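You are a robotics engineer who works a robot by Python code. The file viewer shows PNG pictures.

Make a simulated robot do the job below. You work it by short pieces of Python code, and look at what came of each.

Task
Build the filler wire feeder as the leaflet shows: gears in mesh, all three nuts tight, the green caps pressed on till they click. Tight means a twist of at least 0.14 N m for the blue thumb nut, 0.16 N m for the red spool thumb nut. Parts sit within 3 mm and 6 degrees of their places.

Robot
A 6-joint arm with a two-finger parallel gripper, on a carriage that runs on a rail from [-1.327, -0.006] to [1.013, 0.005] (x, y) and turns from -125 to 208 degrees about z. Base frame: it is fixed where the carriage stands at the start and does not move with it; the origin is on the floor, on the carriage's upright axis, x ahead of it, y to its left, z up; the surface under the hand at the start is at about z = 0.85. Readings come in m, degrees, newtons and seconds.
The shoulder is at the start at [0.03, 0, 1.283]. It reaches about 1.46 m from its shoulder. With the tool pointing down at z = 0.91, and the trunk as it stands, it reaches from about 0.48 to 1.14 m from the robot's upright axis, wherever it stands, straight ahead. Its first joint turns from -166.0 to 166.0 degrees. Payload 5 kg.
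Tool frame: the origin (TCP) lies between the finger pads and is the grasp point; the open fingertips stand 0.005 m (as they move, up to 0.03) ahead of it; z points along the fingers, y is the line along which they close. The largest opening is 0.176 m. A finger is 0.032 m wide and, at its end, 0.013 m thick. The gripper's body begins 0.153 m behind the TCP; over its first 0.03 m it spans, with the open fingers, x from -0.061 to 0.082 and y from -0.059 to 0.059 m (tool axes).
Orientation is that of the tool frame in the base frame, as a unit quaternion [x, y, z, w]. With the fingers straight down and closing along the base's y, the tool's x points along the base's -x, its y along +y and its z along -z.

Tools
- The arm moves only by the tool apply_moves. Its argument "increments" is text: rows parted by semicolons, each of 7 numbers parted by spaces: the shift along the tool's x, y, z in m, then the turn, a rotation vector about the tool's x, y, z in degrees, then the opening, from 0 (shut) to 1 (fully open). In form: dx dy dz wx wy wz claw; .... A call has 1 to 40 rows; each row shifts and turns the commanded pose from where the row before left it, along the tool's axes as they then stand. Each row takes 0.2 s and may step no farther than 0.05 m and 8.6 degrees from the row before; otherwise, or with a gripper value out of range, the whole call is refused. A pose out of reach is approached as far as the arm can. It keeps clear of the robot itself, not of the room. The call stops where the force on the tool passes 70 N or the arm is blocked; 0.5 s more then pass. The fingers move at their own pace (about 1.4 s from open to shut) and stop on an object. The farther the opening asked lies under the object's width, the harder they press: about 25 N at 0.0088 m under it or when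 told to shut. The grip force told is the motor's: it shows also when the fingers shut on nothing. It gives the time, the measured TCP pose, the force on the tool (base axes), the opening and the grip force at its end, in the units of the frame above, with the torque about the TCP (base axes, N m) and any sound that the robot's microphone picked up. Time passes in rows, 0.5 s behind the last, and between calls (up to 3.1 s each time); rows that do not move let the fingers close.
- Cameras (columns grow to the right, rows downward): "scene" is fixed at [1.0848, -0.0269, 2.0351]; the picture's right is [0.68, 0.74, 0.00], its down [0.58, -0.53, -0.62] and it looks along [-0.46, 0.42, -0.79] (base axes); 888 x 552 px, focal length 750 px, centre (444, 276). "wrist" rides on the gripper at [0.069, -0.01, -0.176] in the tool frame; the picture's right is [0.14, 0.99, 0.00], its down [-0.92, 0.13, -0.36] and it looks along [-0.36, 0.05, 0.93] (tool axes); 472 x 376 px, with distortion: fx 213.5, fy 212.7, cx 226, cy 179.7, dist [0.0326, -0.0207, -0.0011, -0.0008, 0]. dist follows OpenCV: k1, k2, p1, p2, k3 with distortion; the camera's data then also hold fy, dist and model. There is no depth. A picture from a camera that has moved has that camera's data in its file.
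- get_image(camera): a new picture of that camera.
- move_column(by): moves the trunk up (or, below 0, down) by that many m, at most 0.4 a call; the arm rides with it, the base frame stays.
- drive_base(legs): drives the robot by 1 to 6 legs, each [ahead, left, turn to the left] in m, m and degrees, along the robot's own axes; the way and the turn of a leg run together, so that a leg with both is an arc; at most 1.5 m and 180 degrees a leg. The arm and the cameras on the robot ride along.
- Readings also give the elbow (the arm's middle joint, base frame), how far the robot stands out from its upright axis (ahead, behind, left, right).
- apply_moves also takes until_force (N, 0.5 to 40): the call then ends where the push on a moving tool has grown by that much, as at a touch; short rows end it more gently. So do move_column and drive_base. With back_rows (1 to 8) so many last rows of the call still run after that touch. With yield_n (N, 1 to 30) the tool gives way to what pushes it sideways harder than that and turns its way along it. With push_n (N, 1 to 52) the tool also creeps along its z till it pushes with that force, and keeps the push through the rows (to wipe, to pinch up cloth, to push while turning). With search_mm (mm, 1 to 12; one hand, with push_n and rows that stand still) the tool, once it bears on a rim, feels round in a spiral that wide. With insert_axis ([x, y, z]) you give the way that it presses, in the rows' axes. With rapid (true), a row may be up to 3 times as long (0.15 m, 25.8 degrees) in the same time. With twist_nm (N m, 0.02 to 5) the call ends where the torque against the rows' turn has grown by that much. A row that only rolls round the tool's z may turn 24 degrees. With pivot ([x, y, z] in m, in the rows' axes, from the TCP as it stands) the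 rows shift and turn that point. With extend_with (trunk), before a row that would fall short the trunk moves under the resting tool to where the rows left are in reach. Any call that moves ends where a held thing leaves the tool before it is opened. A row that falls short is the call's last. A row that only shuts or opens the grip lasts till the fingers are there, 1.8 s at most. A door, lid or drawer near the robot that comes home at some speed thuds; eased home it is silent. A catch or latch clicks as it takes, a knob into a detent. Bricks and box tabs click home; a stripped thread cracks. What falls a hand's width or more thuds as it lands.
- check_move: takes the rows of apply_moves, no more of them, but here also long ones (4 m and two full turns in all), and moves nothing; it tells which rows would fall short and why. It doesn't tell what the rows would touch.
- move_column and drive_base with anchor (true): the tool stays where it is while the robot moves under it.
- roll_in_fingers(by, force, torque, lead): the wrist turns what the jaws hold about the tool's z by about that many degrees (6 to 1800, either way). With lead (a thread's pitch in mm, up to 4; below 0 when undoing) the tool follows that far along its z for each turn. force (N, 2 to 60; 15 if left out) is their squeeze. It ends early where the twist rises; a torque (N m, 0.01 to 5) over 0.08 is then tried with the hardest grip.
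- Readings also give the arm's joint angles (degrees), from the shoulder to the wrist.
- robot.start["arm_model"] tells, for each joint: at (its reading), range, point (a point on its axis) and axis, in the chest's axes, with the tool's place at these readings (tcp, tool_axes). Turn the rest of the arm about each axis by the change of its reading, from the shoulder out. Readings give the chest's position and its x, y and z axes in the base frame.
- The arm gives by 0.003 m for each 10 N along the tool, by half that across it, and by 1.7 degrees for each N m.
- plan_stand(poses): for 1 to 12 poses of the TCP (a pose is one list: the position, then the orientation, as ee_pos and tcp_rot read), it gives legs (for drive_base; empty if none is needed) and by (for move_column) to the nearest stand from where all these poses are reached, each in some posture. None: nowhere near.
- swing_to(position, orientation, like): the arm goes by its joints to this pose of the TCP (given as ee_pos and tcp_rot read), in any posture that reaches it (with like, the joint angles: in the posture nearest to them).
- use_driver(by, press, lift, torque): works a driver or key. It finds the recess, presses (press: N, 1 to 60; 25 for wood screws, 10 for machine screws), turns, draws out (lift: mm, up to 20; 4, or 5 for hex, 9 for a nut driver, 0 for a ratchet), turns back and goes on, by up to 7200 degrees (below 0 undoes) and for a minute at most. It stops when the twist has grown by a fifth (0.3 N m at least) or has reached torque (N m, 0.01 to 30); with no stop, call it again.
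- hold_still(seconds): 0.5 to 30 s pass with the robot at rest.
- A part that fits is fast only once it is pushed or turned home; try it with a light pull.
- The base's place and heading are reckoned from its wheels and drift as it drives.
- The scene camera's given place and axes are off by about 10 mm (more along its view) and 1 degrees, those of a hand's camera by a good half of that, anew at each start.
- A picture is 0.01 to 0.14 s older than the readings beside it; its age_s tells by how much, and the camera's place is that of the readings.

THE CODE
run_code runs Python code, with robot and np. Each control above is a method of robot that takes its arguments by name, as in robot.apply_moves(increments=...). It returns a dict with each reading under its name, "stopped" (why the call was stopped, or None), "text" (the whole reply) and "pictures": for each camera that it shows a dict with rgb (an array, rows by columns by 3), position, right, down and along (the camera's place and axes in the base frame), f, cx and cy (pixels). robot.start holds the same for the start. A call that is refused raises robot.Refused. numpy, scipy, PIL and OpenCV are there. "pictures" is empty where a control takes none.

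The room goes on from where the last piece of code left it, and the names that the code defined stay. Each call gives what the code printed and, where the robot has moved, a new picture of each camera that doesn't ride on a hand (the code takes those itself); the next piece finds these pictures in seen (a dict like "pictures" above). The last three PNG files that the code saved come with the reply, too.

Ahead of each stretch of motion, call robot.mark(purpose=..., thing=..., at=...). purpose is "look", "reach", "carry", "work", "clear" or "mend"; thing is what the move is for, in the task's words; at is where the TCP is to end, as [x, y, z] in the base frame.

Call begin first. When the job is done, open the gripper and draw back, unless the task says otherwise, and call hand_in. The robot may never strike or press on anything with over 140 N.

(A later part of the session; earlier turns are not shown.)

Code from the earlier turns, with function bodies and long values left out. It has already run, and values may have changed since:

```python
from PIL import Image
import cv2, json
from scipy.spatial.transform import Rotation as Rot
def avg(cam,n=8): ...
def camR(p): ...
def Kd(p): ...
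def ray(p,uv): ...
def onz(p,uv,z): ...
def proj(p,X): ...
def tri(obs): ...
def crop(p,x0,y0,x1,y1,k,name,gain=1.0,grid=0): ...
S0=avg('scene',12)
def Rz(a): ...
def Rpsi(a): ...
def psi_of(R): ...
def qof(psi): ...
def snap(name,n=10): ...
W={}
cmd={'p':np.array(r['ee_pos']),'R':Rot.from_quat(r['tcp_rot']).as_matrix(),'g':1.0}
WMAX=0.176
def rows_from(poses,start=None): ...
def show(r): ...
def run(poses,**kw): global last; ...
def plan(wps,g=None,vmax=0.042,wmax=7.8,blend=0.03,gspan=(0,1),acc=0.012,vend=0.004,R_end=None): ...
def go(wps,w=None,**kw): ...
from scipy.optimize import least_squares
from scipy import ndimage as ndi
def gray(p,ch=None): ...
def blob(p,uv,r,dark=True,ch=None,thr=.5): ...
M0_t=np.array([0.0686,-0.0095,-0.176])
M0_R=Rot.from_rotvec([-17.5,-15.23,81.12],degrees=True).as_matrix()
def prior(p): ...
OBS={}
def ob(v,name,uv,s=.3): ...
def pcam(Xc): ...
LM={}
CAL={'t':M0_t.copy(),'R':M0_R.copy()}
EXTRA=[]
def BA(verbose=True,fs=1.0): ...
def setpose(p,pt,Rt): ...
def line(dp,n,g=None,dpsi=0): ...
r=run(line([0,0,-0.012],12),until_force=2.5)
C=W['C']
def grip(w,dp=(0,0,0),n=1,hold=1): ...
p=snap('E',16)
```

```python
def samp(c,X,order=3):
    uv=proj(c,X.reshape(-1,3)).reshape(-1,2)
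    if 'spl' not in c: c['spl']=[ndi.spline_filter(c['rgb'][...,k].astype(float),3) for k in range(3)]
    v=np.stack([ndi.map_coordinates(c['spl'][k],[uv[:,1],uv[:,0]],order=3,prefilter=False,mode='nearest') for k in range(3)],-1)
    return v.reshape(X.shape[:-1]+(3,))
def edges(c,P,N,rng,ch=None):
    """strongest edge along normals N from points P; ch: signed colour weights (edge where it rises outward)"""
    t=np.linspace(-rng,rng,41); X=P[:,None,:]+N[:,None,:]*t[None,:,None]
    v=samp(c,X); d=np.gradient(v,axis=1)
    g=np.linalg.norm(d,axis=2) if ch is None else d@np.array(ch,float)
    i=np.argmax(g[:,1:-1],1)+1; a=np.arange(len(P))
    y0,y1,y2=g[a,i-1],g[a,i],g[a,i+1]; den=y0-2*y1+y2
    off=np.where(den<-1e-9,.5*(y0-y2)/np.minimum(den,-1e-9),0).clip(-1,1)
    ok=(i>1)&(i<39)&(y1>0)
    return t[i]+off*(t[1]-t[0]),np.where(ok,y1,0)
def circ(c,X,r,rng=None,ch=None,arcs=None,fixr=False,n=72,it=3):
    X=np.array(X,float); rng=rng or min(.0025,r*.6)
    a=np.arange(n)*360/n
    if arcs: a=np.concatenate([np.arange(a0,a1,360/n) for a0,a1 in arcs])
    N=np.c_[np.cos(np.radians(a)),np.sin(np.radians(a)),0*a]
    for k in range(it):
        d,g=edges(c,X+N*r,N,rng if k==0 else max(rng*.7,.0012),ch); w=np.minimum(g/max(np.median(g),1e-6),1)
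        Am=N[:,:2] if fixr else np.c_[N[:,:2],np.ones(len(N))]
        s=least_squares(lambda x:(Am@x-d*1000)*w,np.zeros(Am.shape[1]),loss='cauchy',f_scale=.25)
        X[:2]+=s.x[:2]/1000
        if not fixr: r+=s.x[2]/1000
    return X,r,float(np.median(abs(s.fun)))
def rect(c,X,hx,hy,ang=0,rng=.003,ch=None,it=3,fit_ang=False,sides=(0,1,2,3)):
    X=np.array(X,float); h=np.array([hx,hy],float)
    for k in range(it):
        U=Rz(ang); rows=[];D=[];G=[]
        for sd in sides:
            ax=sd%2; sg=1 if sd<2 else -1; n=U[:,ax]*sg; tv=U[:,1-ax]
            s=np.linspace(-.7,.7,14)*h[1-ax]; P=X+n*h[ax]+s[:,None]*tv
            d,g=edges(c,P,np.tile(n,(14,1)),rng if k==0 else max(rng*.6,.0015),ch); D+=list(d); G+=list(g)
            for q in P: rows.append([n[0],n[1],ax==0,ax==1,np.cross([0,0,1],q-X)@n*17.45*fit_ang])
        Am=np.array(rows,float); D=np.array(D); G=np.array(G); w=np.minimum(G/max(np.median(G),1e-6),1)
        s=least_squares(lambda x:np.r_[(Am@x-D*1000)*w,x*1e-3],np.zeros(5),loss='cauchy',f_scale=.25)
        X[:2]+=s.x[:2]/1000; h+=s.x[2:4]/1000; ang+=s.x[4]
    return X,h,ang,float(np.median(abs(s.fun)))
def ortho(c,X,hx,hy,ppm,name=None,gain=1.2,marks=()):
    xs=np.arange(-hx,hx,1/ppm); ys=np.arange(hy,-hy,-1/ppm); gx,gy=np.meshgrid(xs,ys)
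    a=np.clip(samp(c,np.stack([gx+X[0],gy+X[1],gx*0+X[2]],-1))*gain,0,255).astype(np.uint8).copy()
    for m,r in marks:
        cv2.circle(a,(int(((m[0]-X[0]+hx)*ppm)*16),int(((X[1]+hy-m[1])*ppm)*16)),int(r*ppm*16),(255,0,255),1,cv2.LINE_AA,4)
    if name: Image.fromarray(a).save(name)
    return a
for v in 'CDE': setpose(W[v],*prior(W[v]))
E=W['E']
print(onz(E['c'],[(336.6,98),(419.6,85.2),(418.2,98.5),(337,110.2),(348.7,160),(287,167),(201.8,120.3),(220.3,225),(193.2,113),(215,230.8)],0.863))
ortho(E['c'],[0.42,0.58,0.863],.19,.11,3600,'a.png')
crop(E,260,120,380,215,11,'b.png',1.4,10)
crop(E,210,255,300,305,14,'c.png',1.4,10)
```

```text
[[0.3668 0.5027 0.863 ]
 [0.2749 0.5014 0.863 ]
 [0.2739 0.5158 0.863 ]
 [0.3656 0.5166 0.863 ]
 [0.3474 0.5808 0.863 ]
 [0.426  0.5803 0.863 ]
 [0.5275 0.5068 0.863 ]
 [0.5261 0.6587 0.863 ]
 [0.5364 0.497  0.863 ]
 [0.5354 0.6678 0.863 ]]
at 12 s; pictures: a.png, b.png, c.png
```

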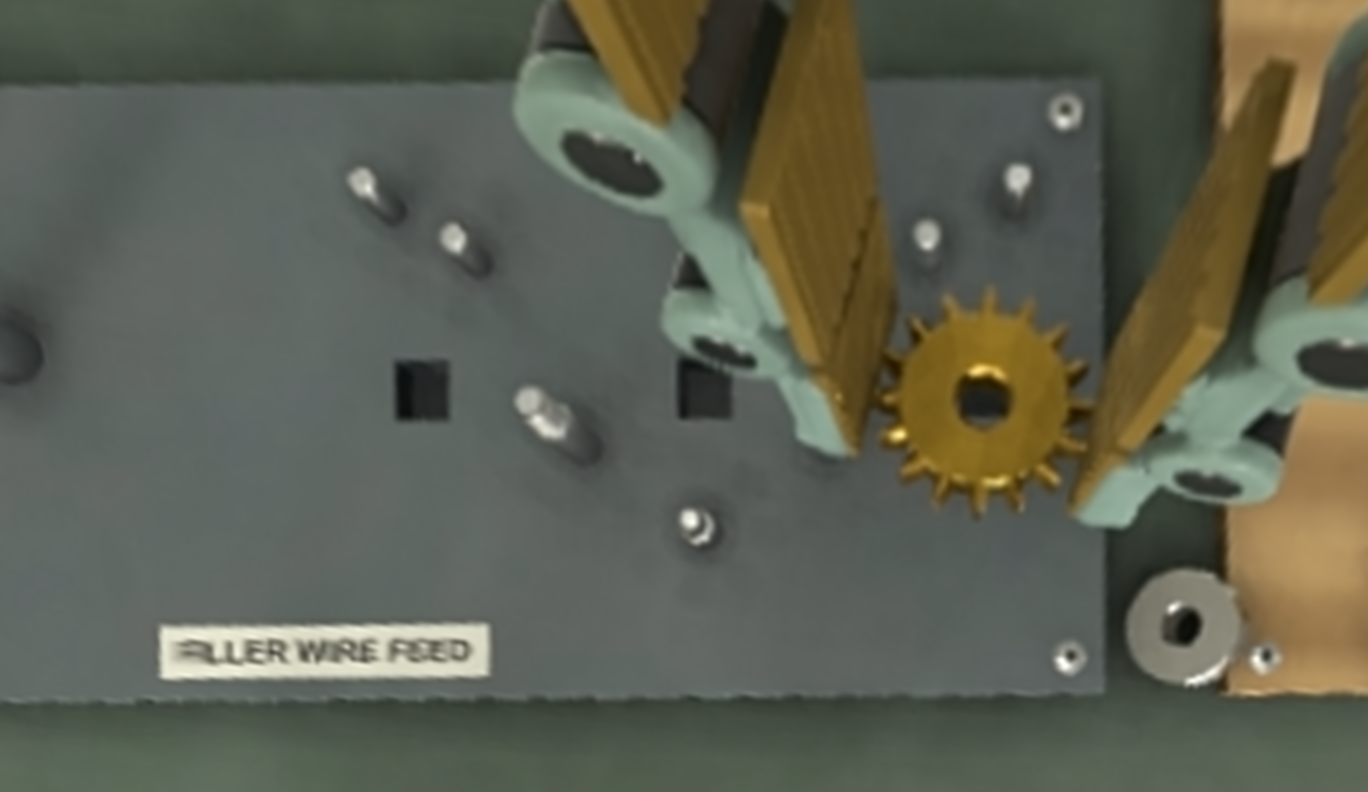

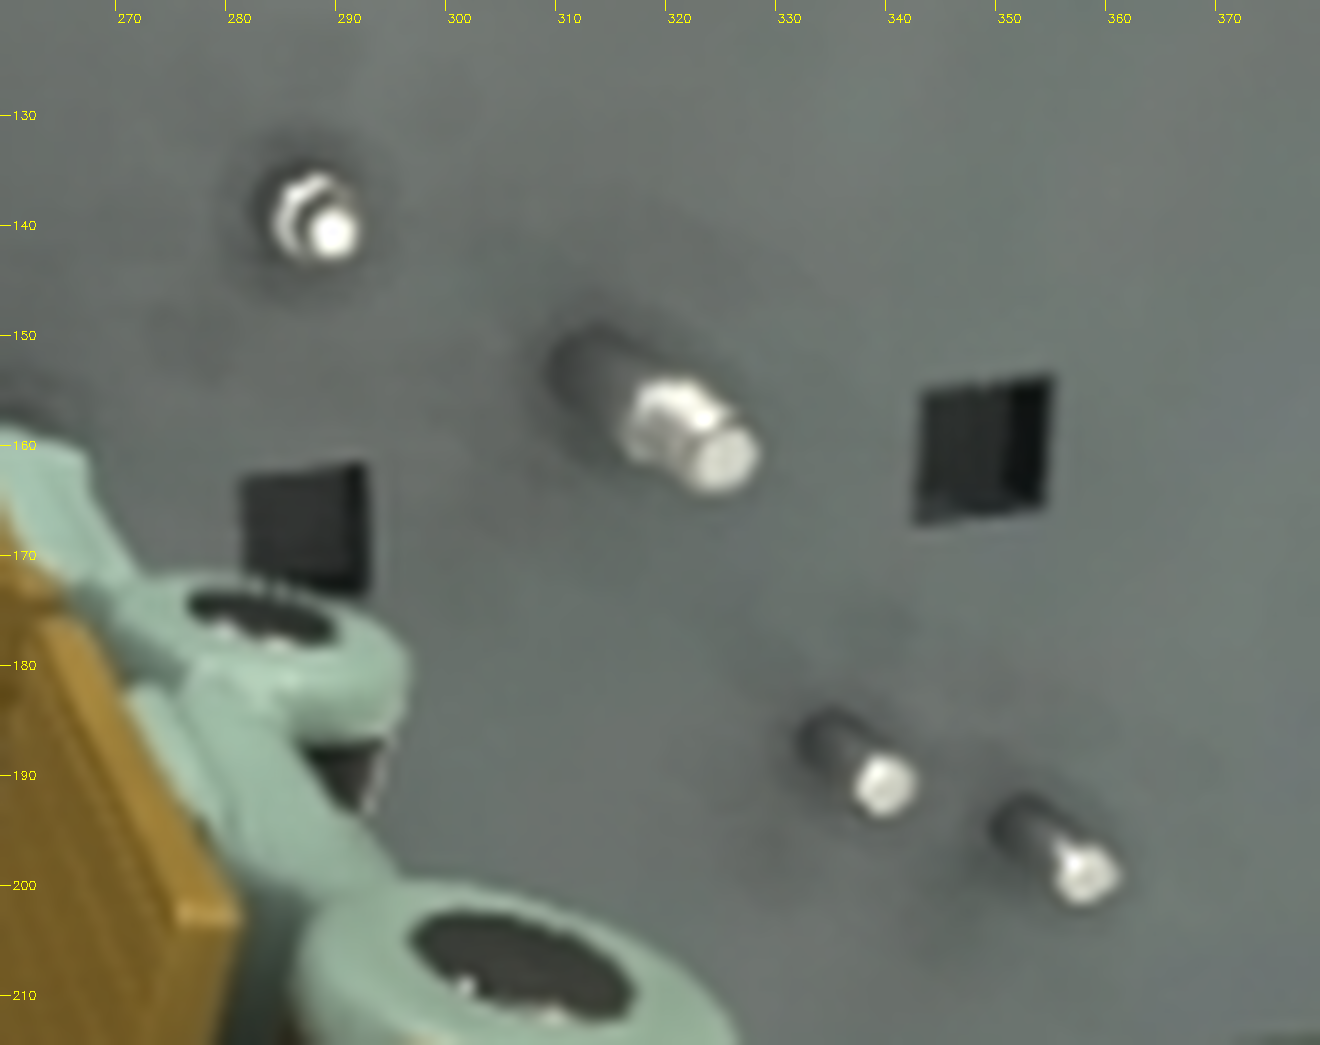

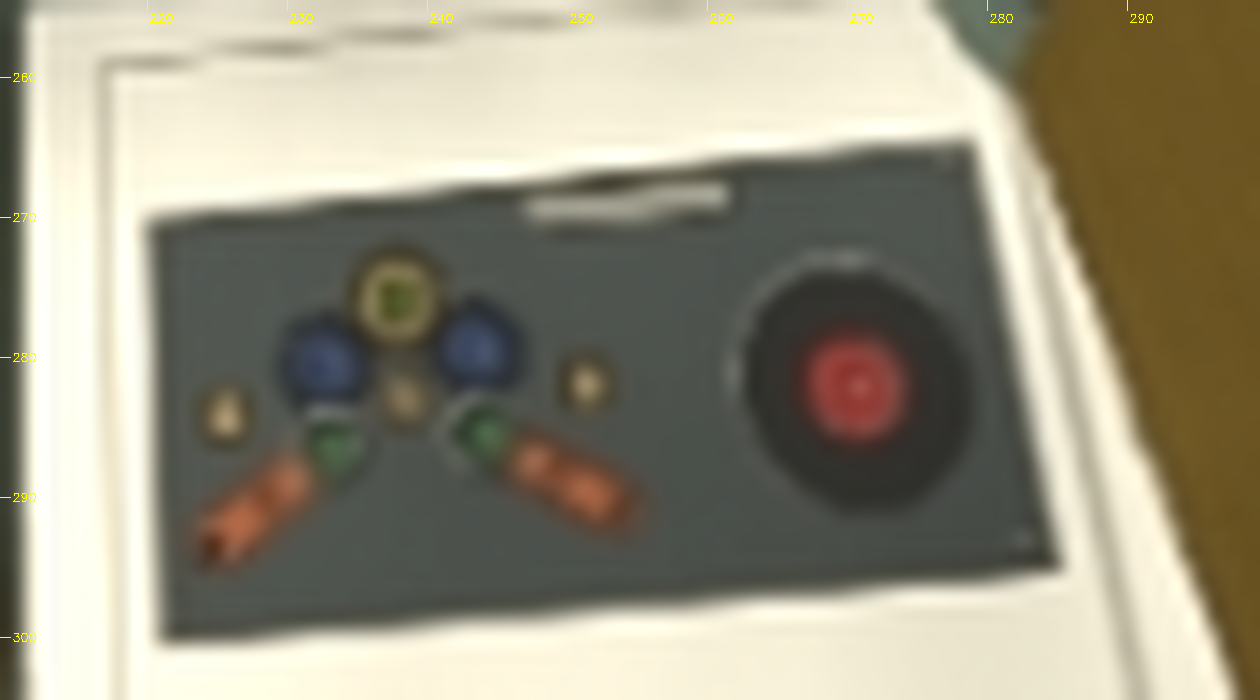

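```python
def tipz(w): return 0.0295-0.025*(w/0.176)**2
def visible(p,X,rad=.006,held=0):
    pt,Rt=p['T']; w=p['width']
    for d in [(0,0),(1,0),(-1,0),(0,1),(0,-1)]:
        Xw=np.array(X)+np.array([d[0],d[1],0])*rad; Xt=Rt.T@(Xw-pt); uv=proj(p['c'],Xw)
        if not(4<uv[0]<467 and 4<uv[1]<355) or (Xw-p['c']['position'])@p['c']['along']<.05: return False
        Q=CAL['t']+np.linspace(0,1,150)[:,None]*(Xt-CAL['t']); z=Q[:,2]-tipz(w); ay=abs(Q[:,1])
        f=np.clip((-z-.085)/.1,0,1); lo=w/2*(1-f)+.01*f-.002; hi=(w/2+np.where(z>-.022,.015,.028))*(1-f)+.06*f
        if np.any((abs(Q[:,0])<.0195)&(ay>lo)&(ay<hi)&(z<.001)): return False
        if held and np.any((np.hypot(Q[:,0],Q[:,1])<held)&(z<.004)&(z>-.015)): return False
    return True
def brightblob(c,X,r):
    """centre of a bright round thing, on its own plane"""
    X=np.array(X,float)
    for it in range(4):
        t=np.linspace(-1.6*r,1.6*r,41); gx,gy=np.meshgrid(t,t); rr=np.hypot(gx,gy)
        v=samp(c,np.stack([gx+X[0],gy+X[1],gx*0+X[2]],-1))[...,2]
        hi=np.percentile(v[rr<r],60); lo=np.percentile(v[(rr>1.3*r)&(rr<1.6*r)],50)
        wg=np.clip((v-lo)/max(hi-lo,1)*2-.5,0,1)*(rr<1.5*r)
        X[:2]+=np.array([(wg*gx).sum(),(wg*gy).sum()])/max(wg.sum(),1e-9)
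    return X
ZP=.863
LM['sqR']=LM.pop('sq')
LM.update(sqL=np.array([.3474,.5808,ZP]),sqM=np.array([.426,.581,ZP]),labA=np.array([.3662,.5096,ZP]),labB=np.array([.2744,.5086,ZP]))
TYPE={}
for n in ['sqL','sqM','sqR']: TYPE[n]=('sq',.0074)
for n in ['sqT1','sqT2','sqT3']: TYPE[n]=('sq',.0074)
for n in ['screwT1','screwT2','screwT3','screwT4','screwP1','screwP2']: TYPE[n]=('screw',.0042)
for n in ['gearW1','gearW2','gearY']: TYPE[n]=('hole',.005)
for n in ['L1a','L1b','L2a','L2b']: TYPE[n]=('hole',.0042)
for n in ['blue1','blue2']: TYPE[n]=('hole',.004)
for n in ['blk1','blk2','roll1','roll2']: TYPE[n]=('hole',.005)
for n,a in {'trA':180,'trB':270,'trC':0,'trD':90,'plC':0,'plD':270}.items(): TYPE[n]=('corner',a)
TYPE['labA']=('lab',1); TYPE['labB']=('lab',-1)
PA=0.4
def meas(p,n,X=None):
    c=p['c']; k,a=TYPE[n]; X=LM[n] if X is None else X
    if k=='sq':
        Y,h,_,q=rect(c,X,a,a,PA,ch=(1,1,1)); return Y,abs(h-a).max()<.001 and q<.35,.25,h
    if k=='screw':
        Y=brightblob(c,X,a); return Y,True,.4,0
    if k=='tip':
        Y=brightblob(c,X,a); return Y,True,.35,0
    if k=='hole':
        Y,r,q=circ(c,X,a,ch=(1,1,1)); return Y,abs(r-a)<.001 and q<.35,.3,r
    if k=='corner':
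        U=Rz(a+PA); h=.018
        Y,hh,_,q=rect(c,X-U@np.array([h,h,0]),h,h,a+PA,sides=(0,1)); return Y+U@np.array([hh[0],hh[1],0]),q<.35,.4,q
    if k=='lab':
        U=Rz(PA); Y,hh,_,q=rect(c,X-U@np.array([a*.012,0,0]),.012,.007,PA,ch=(-1,-1,-1),sides=(0 if a>0 else 2,1,3))
        return Y+U@np.array([a*hh[0],0,0]),abs(hh[1]-.007)<.001 and q<.35,.25,hh
def measure(v,held=0,skip=(),tol=.004,verbose=False):
    p=W[v]; got=[]
    for n in TYPE:
        if n in skip or n not in LM: continue
        if n in GONE and list(W).index(v)>=GONE[n] and v!='0': continue
        if not visible(p,LM[n],.02 if TYPE[n][0] in('corner',) else .009,held): continue
        try: Y,ok,s,info=meas(p,n)
        except Exception as e: continue
        if verbose: print(v,n,np.round((Y-LM[n])[:2]*1000,2),ok,np.round(np.array(info)*1000,2))
        if ok and np.linalg.norm(Y-LM[n])<tol: ob(v,n,proj(p['c'],Y),s); got.append(n)
    return got
W={k:W[k] for k in '0ABCDE'}
GONE={'gearY':4}
OBS.clear()
for v in W: print(v,measure(v,held=.024 if v in 'DE' else 0))
SAMEZ=[['trA','trB','trC','trD','sqT1','sqT2','sqT3'],['screwT1','screwT2','screwT3','screwT4'],['plD','plC','sqL','sqM','sqR','labA','labB'],['screwP1','screwP2'],['gearW1','gearW2','gearY'],['L1a','L1b','L2a','L2b'],['blue1','blue2']]
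BA()
```

```text
0 ['sqL', 'sqM', 'sqR', 'sqT3', 'screwT2', 'screwT3', 'screwP1', 'screwP2', 'gearW1', 'gearW2', 'gearY', 'L1a', 'L1b', 'L2a', 'L2b', 'blue1', 'blue2', 'blk1', 'roll1', 'roll2', 'trA', 'trB', 'trC', 'trD', 'plC', 'plD', 'labA', 'labB']
A ['sqR', 'sqT3', 'screwT1', 'screwT2', 'screwT3', 'screwT4', 'screwP1', 'screwP2', 'gearW1', 'gearW2', 'gearY', 'L1a', 'L1b', 'L2a', 'L2b', 'blue1', 'blue2', 'blk2', 'roll1', 'roll2', 'trA', 'trB', 'trC', 'trD', 'plC', 'plD']
B ['sqL', 'screwT3', 'screwT4', 'gearW1', 'gearY', 'L1a', 'L1b', 'L2a', 'L2b', 'blk1', 'blk2']
C ['screwT2', 'gearW1', 'gearY', 'L1a', 'L1b', 'blue1', 'blk1', 'blk2']
D ['screwT2', 'gearW1', 'L1a', 'L1b', 'blue1', 'blk1', 'blk2']
E ['sqL', 'screwT3', 'screwT4', 'screwP1', 'screwP2', 'blk1', 'roll1', 'roll2', 'trA', 'trD', 'plC', 'plD', 'labA', 'labB']
mount [  66.7898   -8.1195 -169.7589] +- [0.5517 0.6344 2.1388] rot [1.1421 0.0889 0.1403] +- [0.1279 0.1085 0.1828] rms 0.13330217423337176
tips z [0.0037 0.0267] halfwidth 0.015525212018038505 finger res [ 0.4  0.1  0.1 -0.2  0.  -0.1  0.7 -0.2 -0.8  0.8 -0.5  1.4  1.  -0.6 -0.3 -0.8]
0 [0.22 1.72 0.25] [ 0.02 -0.05  0.04]
A [ 0.15  0.54 -0.01] [ 0.17 -0.02 -0.02]
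B [ 0.13 -0.01  0.32] [-0.1   0.12  0.08]
C [-0.24 -0.26  0.2 ] [-0.02  0.04 -0.04]
D [-0.23 -0.31 -0.27] [-0.03  0.02 -0.06]
E [ 0.19  0.01 -0.44] [ 0.08 -0.08  0.03]
sqL [0.3482 0.5814 0.8627]; sqR [0.5042 0.5821 0.8628]; sqT3 [0.7614 0.7884 0.86  ]; screwT2 [0.8677 0.8123 0.862 ]; screwT3 [0.5819 0.5065 0.862 ]; screwP1 [0.527  0.5067 0.8651]; screwP2 [0.526  0.6567 0.8651]; gearW1 [0.6047 0.721  0.8693]; gearW2 [0.796  0.7099 0.8693]; gearY [0.7194 0.5883 0.8693]; L1a [0.6595 0.6655 0.8694]; L1b [0.67   0.6915 0.8694]; L2a [0.7543 0.8174 0.8694]; L2b [0.7264 0.8144 0.8694]; blue1 [0.7326 0.6859 0.8757]; blue2 [0.8545 0.6447 0.8757]; blk1 [0.636  0.5153 0.8742]; roll1 [0.5576 0.5156 0.8676]; roll2 [0.7271 0.5206 0.8746]; trA [0.5746 0.4977 0.86  ]; trB [0.8815 0.5002 0.86  ]; trC [0.8794 0.8255 0.86  ]; trD [0.5696 0.8229 0.86  ]; plC [0.5359 0.6681 0.8628]; plD [0.5374 0.4972 0.8628]; labA [0.3666 0.5093 0.8628]; labB [0.2761 0.5085 0.8628]; screwT4 [0.5796 0.8114 0.862 ]; blk2 [0.8997 0.5676 0.8599];
at 12 s; pictures: none, as the robot has not moved
```

```python
_vis=visible
def visible(p,X,rad=.006,held=0):
    Xc=(np.array(X)-p['c']['position'])@camR(p['c'])
    if Xc[2]<.05 or np.hypot(*Xc[:2])/Xc[2]>1.45: return False
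    return _vis(p,X,rad,held)
OBS.pop(('B','sqL'),None)
for v in 'BE':
    for n in ['sqT1','sqT2','sqT3','sqL','sqM']:
        if visible(W[v],LM[n],.003):
            Y,h,a,q=rect(W[v]['c'],LM[n],.0074,.0074,PA,ch=(1,1,1)); print(v,n,(Y-LM[n])*1000,h*1000,q)
ortho(W['B']['c'],[0.72,0.68,0.860],.2,.2,3000,'a.png',marks=[(LM[n],.002) for n in LM])
ortho(W['0']['c'],[0.42,0.58,0.863],.16,.11,4000,'b.png',gain=1.4)
crop(S0,400,220,510,310,11,'c.png',1.5,10)
```

```text
B sqT1 [0.1214 0.145  0.    ] [8.0022 9.0176] 0.05699909439144141
B sqT2 [-0.3456 -0.5183  0.    ] [8.2717 9.0834] 0.08183674376807609
B sqT3 [0.184  0.4331 0.    ] [7.8342 8.9645] 0.06713165638016079
E sqL [-0.059  -0.1443  0.    ] [7.2796 8.2866] 0.10795628149330838
at 12 s; pictures: a.png, b.png, c.png
```

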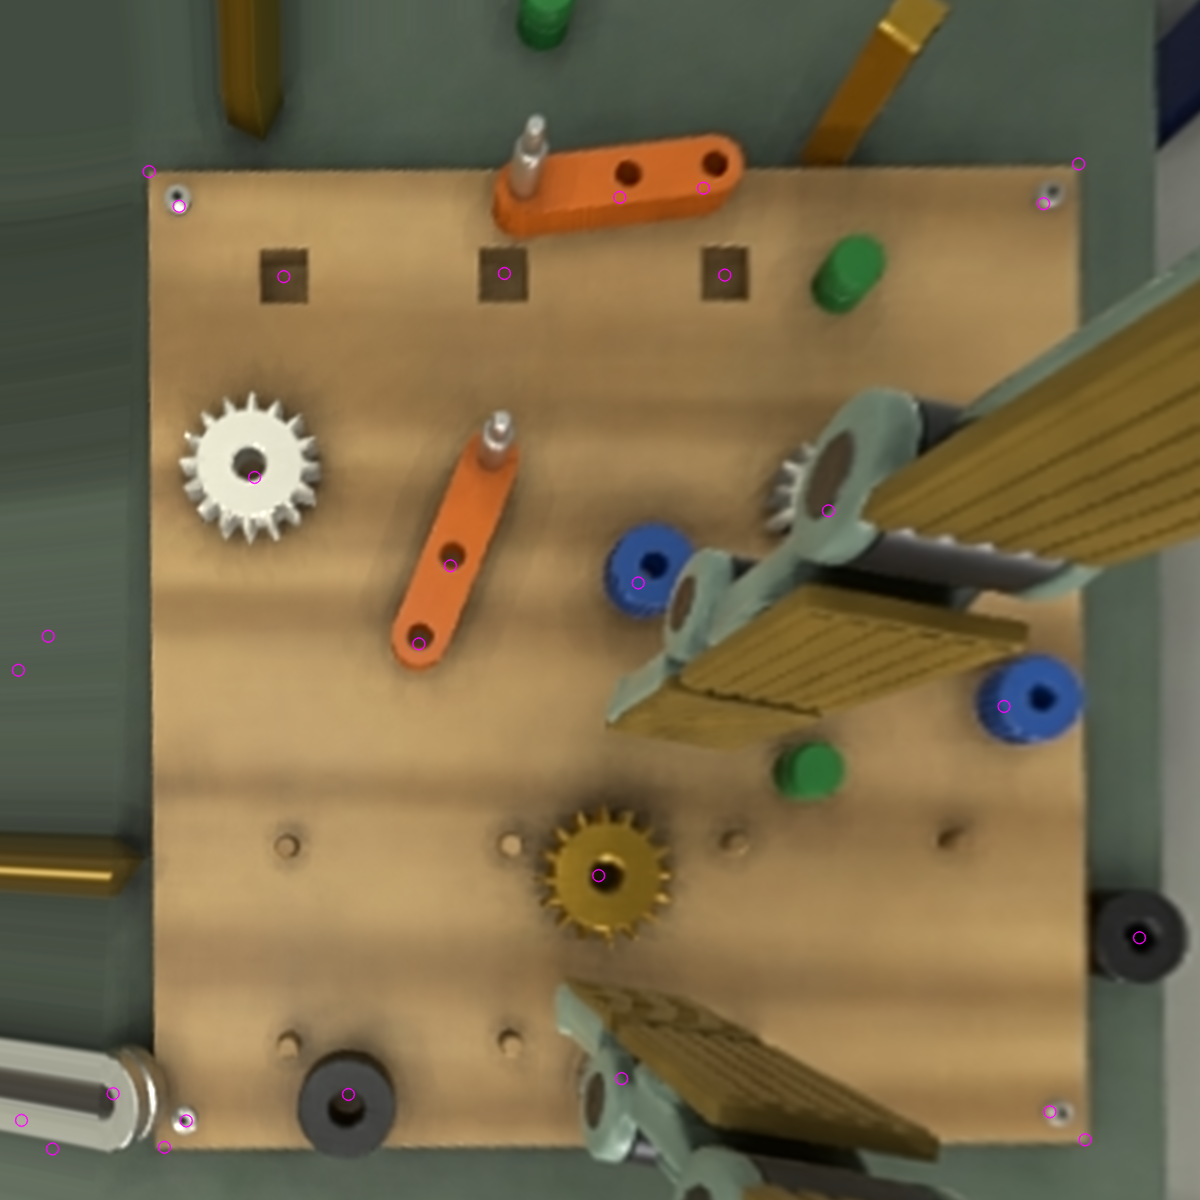

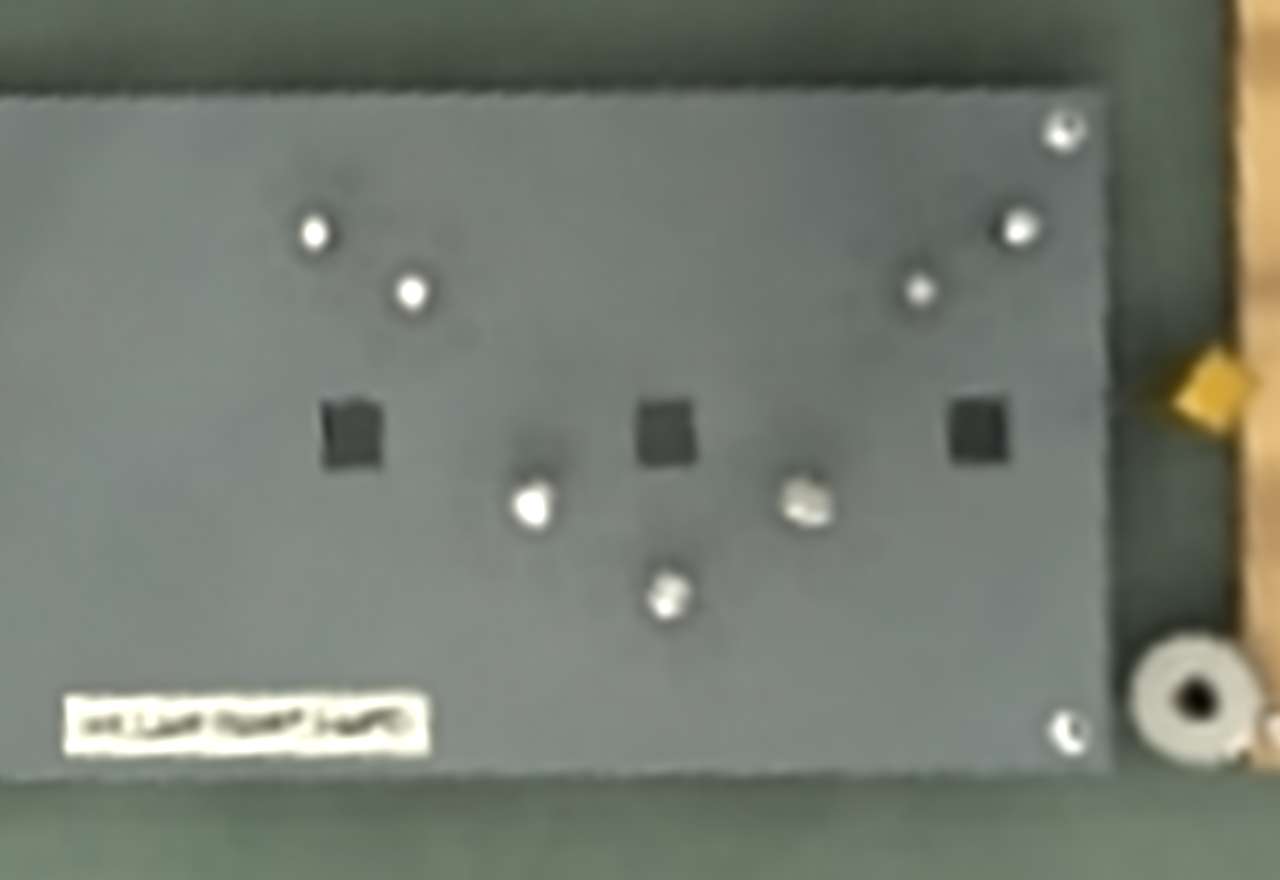

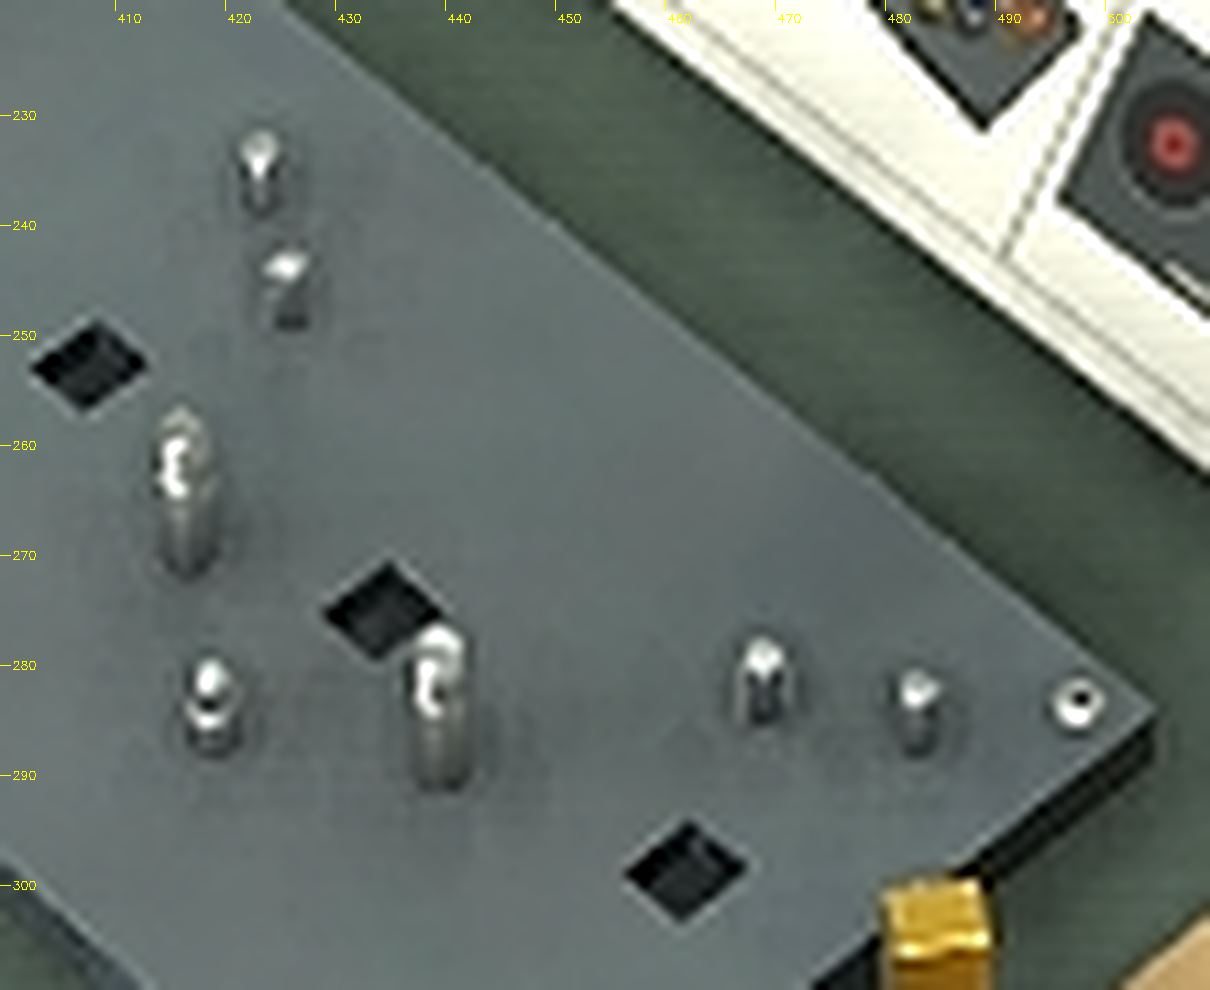

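```python
_meas=meas
def meas(p,n,X=None):
    k,a=TYPE[n]; X=LM[n] if X is None else X
    if k=='sq':
        Y,h,_,q=rect(p['c'],X,a,a+.001,PA,ch=(1,1,1)); return Y,abs(h-[a,a+.001]).max()<.0007 and q<.35,.25,h
    return _meas(p,n,X)
for n in ['sqT1','sqT2','sqT3']: TYPE[n]=('sq',.008)
for n in ['sqL','sqM','sqR']: TYPE[n]=('sq',.0073)
tips={'pinY':((289.8,140.5),(211,104),.003),'studL':((325.1,161.2),(222.5,89.5),.004),'pL1':((340,191),(248.2,78.5),.0035),'pL2':((358.1,199),(257,67),.0035),'pR1':((244,201.7),(239.2,136),.0035),'pR2':((227.6,212.7),(244,147),.0035)}
for n,(e,z,r) in tips.items():
    X,res=tri([(E['c'],e),(W['0']['c'],z)]); LM[n]=X; TYPE[n]=('tip',r); print(n,X,res)
LM['studR']=onz(W['0']['c'],(219.2,121),LM['studL'][2]); TYPE['studR']=('tip',.004)
OBS.clear()
for v in W: print(v,measure(v,held=.024 if v in 'DE' else 0))
Y,ok,s,_=meas(E,'pR1'); ob('E','pR1',proj(E['c'],Y),.35)
SAMEZ+= [['pL1','pL2','pR1','pR2'],['studL','studR']]
EXTRA[:]=[lambda X,t,R:(X['sqT1'][2]-.8615)/.0003]
BA()
```

```text
pinY [0.4262 0.5427 0.8768] [array([-0.3,  0.4]), array([-0.2, -0.2])]
studL [0.3939 0.5654 0.9009] [array([-0.2,  0.2]), array([-0.1, -0.1])]
pL1 [0.3643 0.6163 0.8777] [array([-0.2,  0.2]), array([-0.1, -0.2])]
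pL2 [0.3404 0.6308 0.8772] [array([-0.2,  0.1]), array([-0.1, -0.1])]
pR1 [0.488  0.617  0.8773] [array([ 0., -0.]), array([0., 0.])]
pR2 [0.5125 0.6328 0.8746] [array([-0.2,  0.1]), array([-0. , -0.1])]
0 ['sqL', 'sqM', 'sqR', 'sqT1', 'sqT2', 'screwT2', 'screwT3', 'screwP1', 'screwP2', 'gearW1', 'gearW2', 'gearY', 'L1a', 'L1b', 'L2a', 'L2b', 'blue1', 'blue2', 'blk1', 'blk2', 'roll1', 'roll2', 'trA', 'trB', 'trC', 'trD', 'plC', 'plD', 'labA', 'labB', 'pinY', 'studL', 'pL1', 'pL2', 'pR1', 'pR2', 'studR']
A ['sqR', 'sqT1', 'sqT2', 'sqT3', 'screwT1', 'screwT2', 'screwT3', 'screwT4', 'screwP1', 'screwP2', 'gearW1', 'gearW2', 'gearY', 'L1a', 'L1b', 'L2a', 'L2b', 'blue1', 'blue2', 'blk2', 'roll1', 'roll2', 'trA', 'trB', 'trC', 'trD', 'plC', 'plD', 'pR1', 'pR2']
B ['sqT1', 'sqT2', 'sqT3', 'screwT3', 'screwT4', 'gearW1', 'gearY', 'L1a', 'L1b', 'L2a', 'L2b', 'blk1', 'blk2']
C ['sqT2', 'sqT3', 'screwT2', 'gearW1', 'gearY', 'L1a', 'L1b', 'blue1', 'blk1', 'blk2']
D ['sqT2', 'sqT3', 'screwT2', 'gearW1', 'L1a', 'L1b', 'blue1', 'blk1', 'blk2']
E ['sqL', 'screwT3', 'screwT4', 'screwP1', 'screwP2', 'blk1', 'roll1', 'roll2', 'trA', 'trD', 'plC', 'plD', 'labA', 'labB', 'pinY', 'studL', 'pL1', 'pL2', 'pR2']
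mount [  67.0326   -8.6705 -171.1227] +- [0.5442 0.6061 0.9475] rot [1.0119 0.0348 0.1264] +- [0.12   0.1054 0.1815] rms 0.11885210242170331
tips z [0.0025 0.0254] halfwidth 0.015546973414479007 finger res [ 0.3  0.  -0.  -0.3  0.2  0.   0.9 -0.1 -0.8  0.8 -0.4  1.4  1.1 -0.5 -0.2 -0.8]
0 [0.48 0.67 0.1 ] [ 0.05 -0.01  0.09]
A [0.04 0.3  0.08] [ 0.09  0.01 -0.03]
B [-0.05 -0.02  0.11] [-0.1   0.02  0.05]
C [-0.16 -0.17  0.22] [ 0.01  0.04 -0.04]
D [-0.16 -0.2  -0.26] [-0.03  0.01 -0.06]
E [ 0.32  0.08 -0.13] [ 0.03 -0.06  0.03]
sqL [0.3487 0.5809 0.8661]; sqR [0.5045 0.582  0.8661]; sqT1 [0.6146 0.788  0.8615]; sqT2 [0.6878 0.7887 0.8614]; screwT2 [0.8683 0.813  0.8635]; screwT3 [0.5821 0.5067 0.8634]; screwP1 [0.527  0.5067 0.8671]; screwP2 [0.526  0.6566 0.8671]; gearW1 [0.6048 0.7207 0.8713]; gearW2 [0.7959 0.7098 0.8713]; gearY [0.7192 0.5883 0.8713]; L1a [0.6594 0.6654 0.8713]; L1b [0.6699 0.6914 0.8713]; L2a [0.7543 0.8173 0.8713]; L2b [0.7264 0.8142 0.8713]; blue1 [0.7325 0.6857 0.8776]; blue2 [0.8544 0.6446 0.8776]; blk1 [0.636  0.5155 0.8756]; blk2 [0.8998 0.5676 0.8615]; roll1 [0.5576 0.5156 0.8694]; roll2 [0.7271 0.5207 0.8759]; trA [0.5747 0.4978 0.8615]; trB [0.8816 0.5003 0.8615]; trC [0.8797 0.8258 0.8615]; trD [0.5696 0.8232 0.8615]; plC [0.5358 0.6673 0.8661]; plD [0.5372 0.4972 0.8661]; labA [0.3672 0.5091 0.8661]; labB [0.277  0.5083 0.8662]; pinY [0.4267 0.5417 0.8822]; studL [0.394  0.5641 0.901 ]; pL1 [0.3645 0.6155 0.8805]; pL2 [0.3408 0.6298 0.8805]; pR1 [0.488  0.6163 0.8805]; pR2 [0.5118 0.6314 0.8805]; sqT3 [0.7617 0.7891 0.8614]; screwT4 [0.5797 0.8114 0.8635];
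at 12 s; pictures: none, as the robot has not moved
```

```python
def held(p,zt,r,**kw):
    pt,Rt=p['T']; X0=pt+Rt@np.array([0,0,zt])
    Y,rr,q=circ(p['c'],X0,r,**kw); return Rt.T@(Y-pt),rr,q
def phase(c,X,arcs=((0,360),),r0=.0185,r1=.021,ch=(1,1,1)):
    a=np.concatenate([np.arange(a0,a1,1.) for a0,a1 in arcs]); rs=np.linspace(r0,r1,5)
    P=np.array(X)+rs[:,None,None]*np.c_[np.cos(np.radians(a)),np.sin(np.radians(a)),0*a][None]
    v=(samp(c,P)@np.array(ch,float)).mean(0); v=v-ndi.uniform_filter1d(v,23)
    z=(v*np.exp(1j*np.radians(16*a))).mean(); return np.degrees(np.angle(z))/16%22.5,abs(z)
for v in 'DE':
    print(v,held(W[v],.0222,.005,ch=(1,1,-1)),held(W[v],.0222,.0052,ch=(1,1,1)),held(W[v],.0222,.017,ch=(-1,-1,2)))
pt,Rt=E['T']; h=held(E,.0222,.005,ch=(1,1,-1))[0]; X=pt+Rt@h
ortho(E['c'],X,.03,.03,15000,'a.png',1.5,marks=[(X,.005),(X,.017),(X,.0225)])
print(phase(E['c'],X,ch=(1,1,-2)),psi_of(Rt))
```

```text
D (array([ 0.    , -0.0001,  0.0222]), np.float64(0.005136072241891136), 0.08268345226808857) (array([ 0.    , -0.0001,  0.0222]), np.float64(0.005322254823996782), 0.11155891927339845) (array([-0.0004, -0.0002,  0.0222]), np.float64(0.01742184709301036), 0.20324364238424092)
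E (array([ 0.0004, -0.    ,  0.0222]), np.float64(0.005493919277218734), 0.13505211484756185) (array([ 0.0004, -0.    ,  0.0222]), np.float64(0.005608938416704614), 0.16462314800244154) (array([ 0.    , -0.    ,  0.0222]), np.float64(0.01738128555746671), 0.13457681227767762)
(np.float64(19.602005940488453), np.float64(18.125054772384175)) 74.80425105398992
at 12 s; pictures: a.png
```

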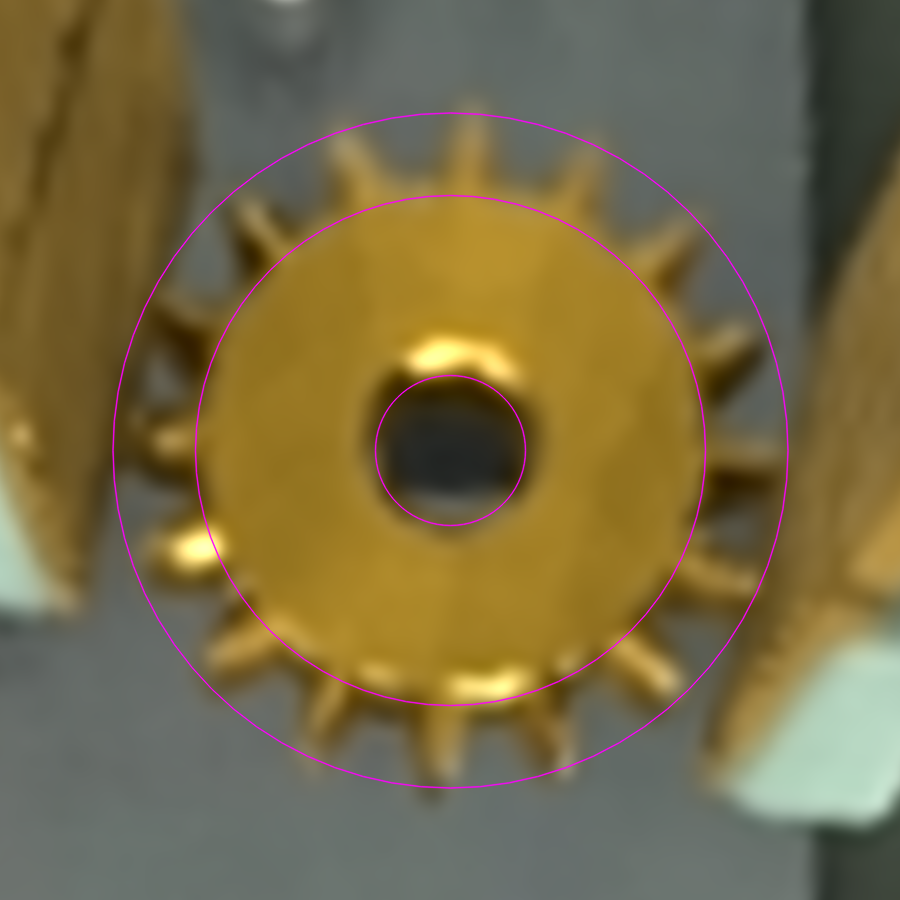

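```python
for v in 'ABCDE':
    p=W[v]; print(v,'T-cmd',np.round((p['T'][0]-p['cmd_p'])*1000,2),'T-read',np.round((p['T'][0]-p['tcp'])*1000,2),np.round(Rot.from_matrix(p['T'][1]@p['cmd_R'].T).as_rotvec(degrees=True),2))
robot.mark(purpose='carry',thing='yellow gear',at=[0.4267,0.5417,0.898])
go([([0.4267,0.5417,0.952],175),([0.4267,0.5417,0.921],180)],blend=.012)
F=snap('F',16); setpose(F,*prior(F)); crop(F,0,0,472,376,3,'b.png',1.2,20)
print(measure('F',held=.024)); BA(False)
```

```text
A T-cmd [-0.03  0.41  0.03] T-read [-0.03  0.41  0.03] [ 0.11 -0.   -0.05]
B T-cmd [-0.27  0.34 -0.77] T-read [0.63 0.64 0.73] [-0.04  0.18 -0.12]
C T-cmd [-0.41 -1.09  0.13] T-read [0.09 1.11 0.63] [-0.07  0.07 -0.23]
D T-cmd [-0.19  0.2   0.66] T-read [-0.19 -0.5  -0.34] [-0.12  0.06 -0.25]
E T-cmd [-0.33  0.08 -0.62] T-read [ 1.27 -1.02  0.38] [-0.03 -0.12 -0.2 ]
t 15.8 pos [0.4255, 0.5422, 0.9202] psi 179.77 zax [-0.006  0.002 -1.   ] F [-1.0, 1.1, -1.2] T [0.02, 0.04, -0.03] w 0.0442 gf 24.1 stop None
   > joints allow a turn about the tool's z of: [280.0, -70.0]
   meas-cmd mm [-1.2  0.5 -0.8]
['sqR', 'screwP1', 'screwP2', 'roll1', 'plD', 'labB', 'pR1', 'pR2', 'studR']
mount [  67.033    -8.5597 -171.0892] +- [0.4461 0.5337 0.9026] rot [1.0153 0.0421 0.1604] +- [0.1146 0.0908 0.1446] rms 0.14208853894589693
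tips z [0.0026 0.0255] halfwidth 0.015548516890969807 finger res [ 0.3 -0.  -0.1 -0.3  0.1  0.1  0.8 -0.1 -0.9  0.8 -0.5  1.3  1.  -0.5 -0.2 -0.7]
0 [0.62 0.93 0.16] [0.04 0.01 0.08]
A [0.04 0.32 0.12] [ 0.09  0.01 -0.04]
B [-0.07 -0.03  0.11] [-0.1   0.02  0.05]
C [-0.19 -0.18  0.23] [ 0.01  0.04 -0.04]
D [-0.19 -0.21 -0.26] [-0.03  0.01 -0.06]
E [ 0.3   0.21 -0.16] [ 0.06 -0.07  0.03]
F [ 0.1  -0.13 -0.06] [-0.02 -0.01  0.01]
  big 0 studR [0.09 1.15]
at 16 s; pictures: scene, b.png
```

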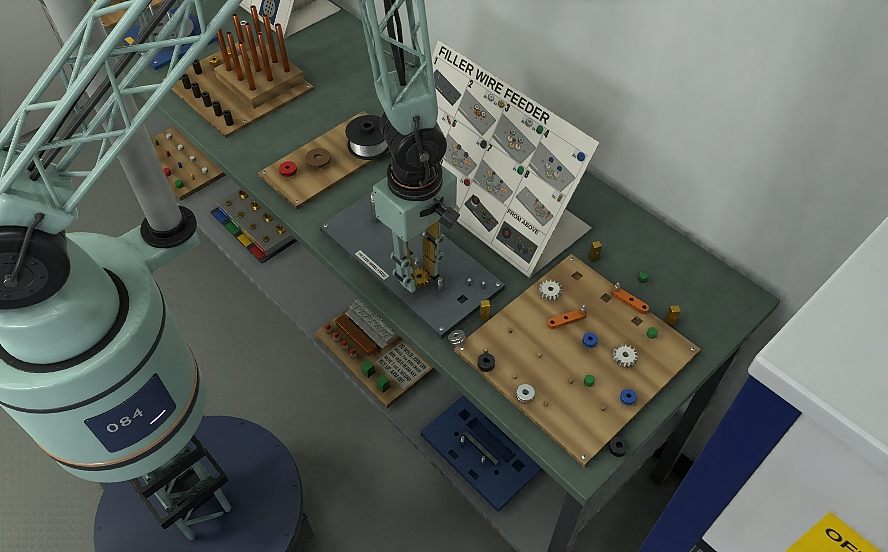

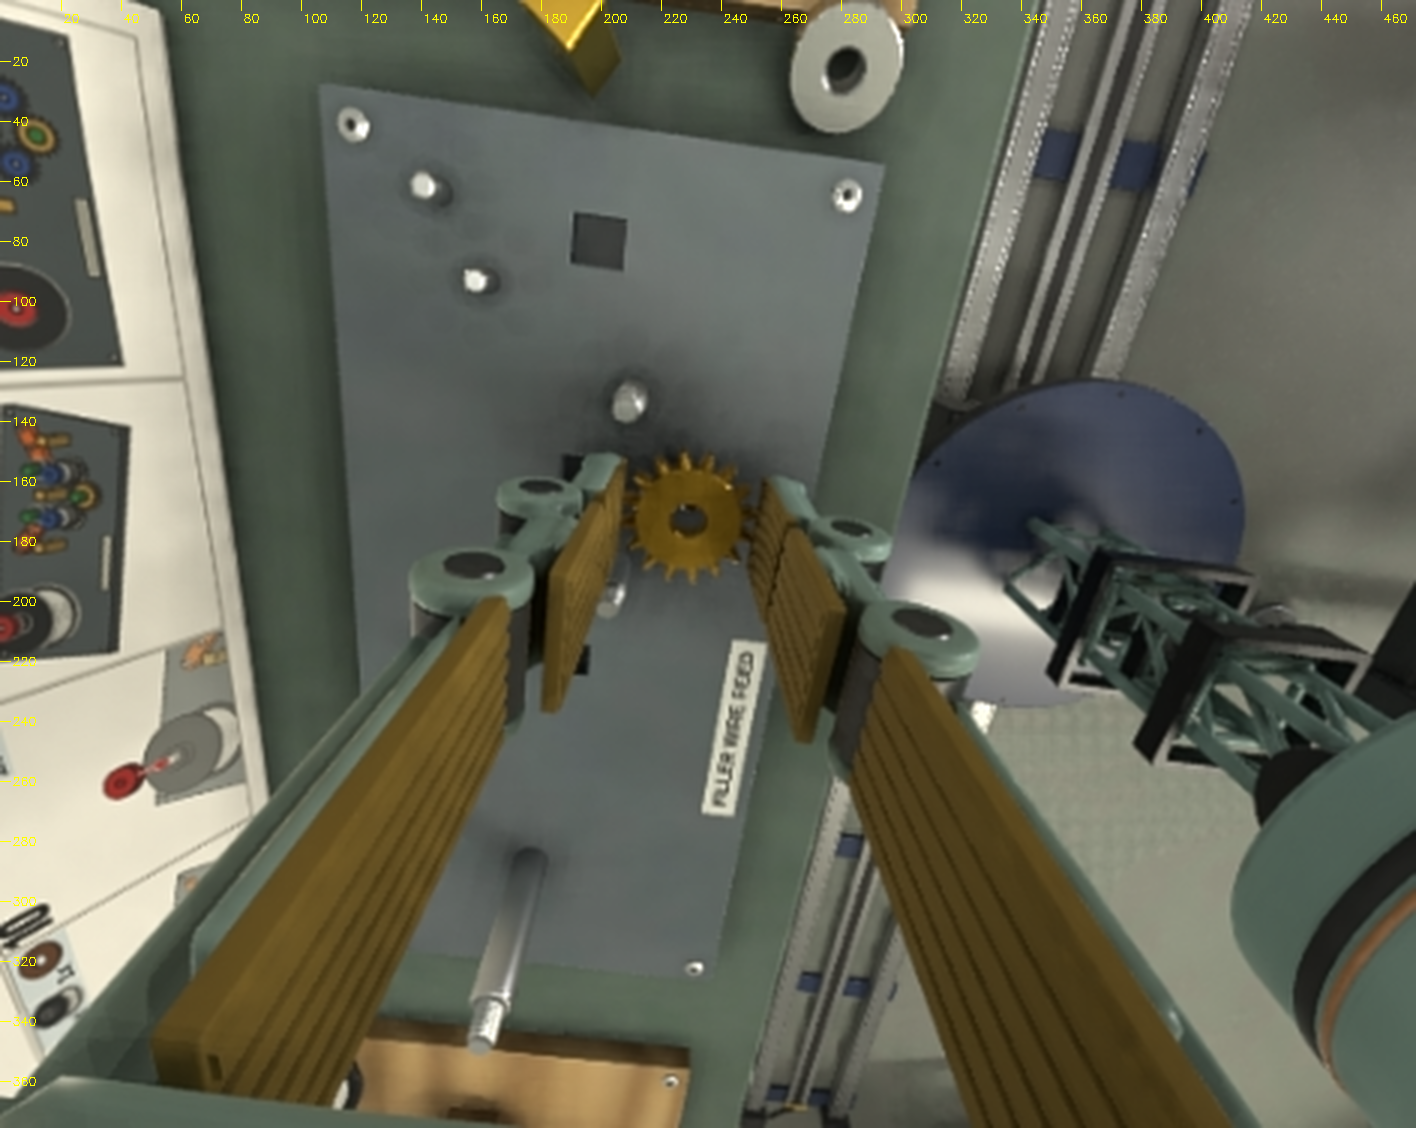

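```python
h=held(F,.0222,.0174,ch=(-1,-1,2))[0]; pt,Rt=F['T']
print(h,pt,cmd['p'],LM['pinY'],LM['studL'],LM['studR'],LM['sqR'],LM['sqL'])
err=LM['pinY']-(pt+Rt@np.array([h[0],h[1],.032])); print('err',err*1000)
def sync(p):
    cmd['p']=p['T'][0].copy()
def down(xy,z_fast,z_end,f=4,step=.0015,fast=.004,**kw):
    """guarded descent: quick to z_fast, then in short rows"""
    p0=cmd['p']; ps=[]; xy=np.array(xy[:2],float)
    n=max(1,int(np.ceil((p0[2]-z_fast)/fast-1e-6)))
    for i in range(n): ps.append((np.r_[xy,p0[2]+(z_fast-p0[2])*(i+1)/n],cmd['R'],cmd['g']))
    m=int(np.ceil((z_fast-z_end)/step-1e-6))
    for i in range(m): ps.append((np.r_[xy,z_fast+(z_end-z_fast)*(i+1)/m],cmd['R'],cmd['g']))
    r=run(ps,until_force=f,**kw)
    if r['stopped']:
        c=robot.get_image(camera='wrist')['pictures']['wrist']
        z2=(c['position']-camR(c)@M0_R.T@M0_t)[2]
        cmd['p'][2]=(r['ee_pos'][2]+z2)/2; print('   stop z',r['ee_pos'][2],round(z2,4))
    return r
assert np.linalg.norm(err[:2])<.0015
sync(F)
r=down(cmd['p']+err,0.916,0.894,f=4,step=.002)
```

```text
[-0.0002  0.0001  0.0222] [0.4266 0.5424 0.9206] [0.4267 0.5417 0.921 ] [0.4266 0.5419 0.8821] [0.3934 0.5647 0.8994] [0.4606 0.5649 0.8993] [0.5045 0.5822 0.866 ] [0.3487 0.5812 0.866 ]
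err [ 0.3083 -0.4372 -6.5199]
t 18.0 pos [0.4259, 0.5425, 0.9069] psi 179.66 zax [-0.006  0.004 -1.   ] F [1.4, 2.0, -1.9] T [0.03, -0.03, 0.06] w 0.0442 gf 24.7 stop stopped in row 9: the force on the tool changed by as much as was asked; the commanded pose now lies on the row's line, as far along as the tool got
   > joints allow a turn about the tool's z of: [290.0, -70.0]
   > stopped in row 9: the force on the tool changed by as much as was asked; the commanded pose now lies on the row's line, as far along as the tool got
   meas-cmd mm [-1.   0.5 12.9]
   stop z 0.9069 0.9067
at 18 s; pictures: scene
```

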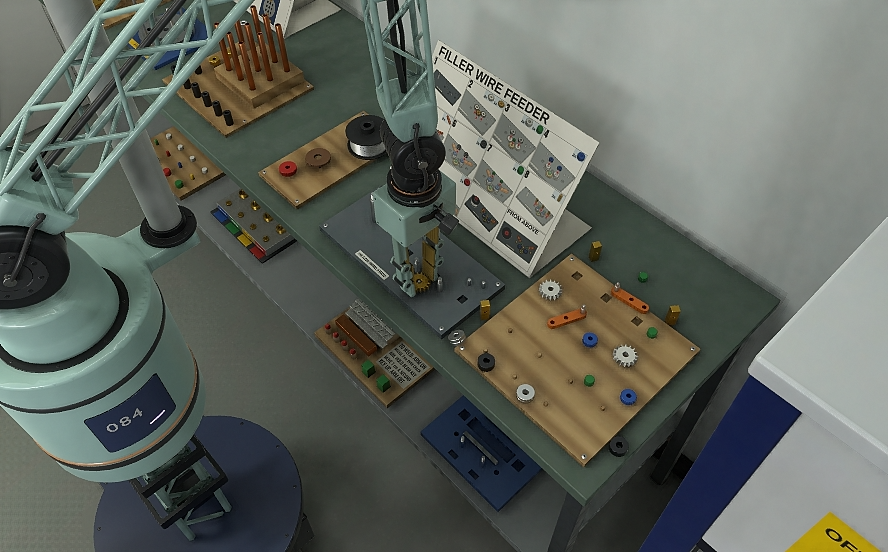

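```python
G=snap('G',16); setpose(G,*prior(G)); G['sig']=[.001]*3+[.003]*3
print(measure('G',held=.024)); BA(False)
pt,Rt=G['T']; print(pt,cmd['p'],Rt[:,2]); h=held(G,.0222,.0174,ch=(-1,-1,2))[0]; print(h, pt+Rt@h, LM['pinY'])
X=pt+Rt@h
ortho(G['c'],X,.03,.03,15000,'a.png',1.8,marks=[(X,.005),(X,.017),(X,.0225),(LM['pinY'],.003)])
```

```text
['sqR', 'screwP1', 'screwP2', 'plD', 'labB', 'pR1', 'pR2', 'studR']
mount [  67.0514   -8.5187 -171.1098] +- [0.4294 0.5247 0.8947] rot [1.0143 0.0402 0.1753] +- [0.1137 0.0874 0.1409] rms 0.14202134205469946
tips z [0.0025 0.0255] halfwidth 0.015549944010187331 finger res [ 0.2 -0.  -0.1 -0.3  0.1  0.1  0.8 -0.  -0.9  0.8 -0.5  1.3  1.  -0.5 -0.2 -0.7]
0 [0.57 1.   0.18] [0.04 0.01 0.08]
A [0.03 0.32 0.13] [ 0.09  0.01 -0.04]
B [-0.07 -0.03  0.11] [-0.1   0.02  0.05]
C [-0.2  -0.19  0.22] [ 0.01  0.04 -0.04]
D [-0.2  -0.22 -0.26] [-0.03  0.01 -0.06]
E [ 0.28  0.28 -0.18] [ 0.06 -0.07  0.03]
F [ 0.08 -0.   -0.1 ] [-0.01  0.    0.01]
G [ 0.18 -0.53  0.1 ] [-0.03 -0.02  0.02]
  big 0 studR [0.09 1.23]
[0.4269 0.5416 0.9069] [0.4269 0.542  0.9068] [-0.0032  0.0019 -1.    ]
[-0.0002  0.0001  0.0222] [0.4266 0.5416 0.8847] [0.4265 0.542  0.8821]
at 18 s; pictures: a.png
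```

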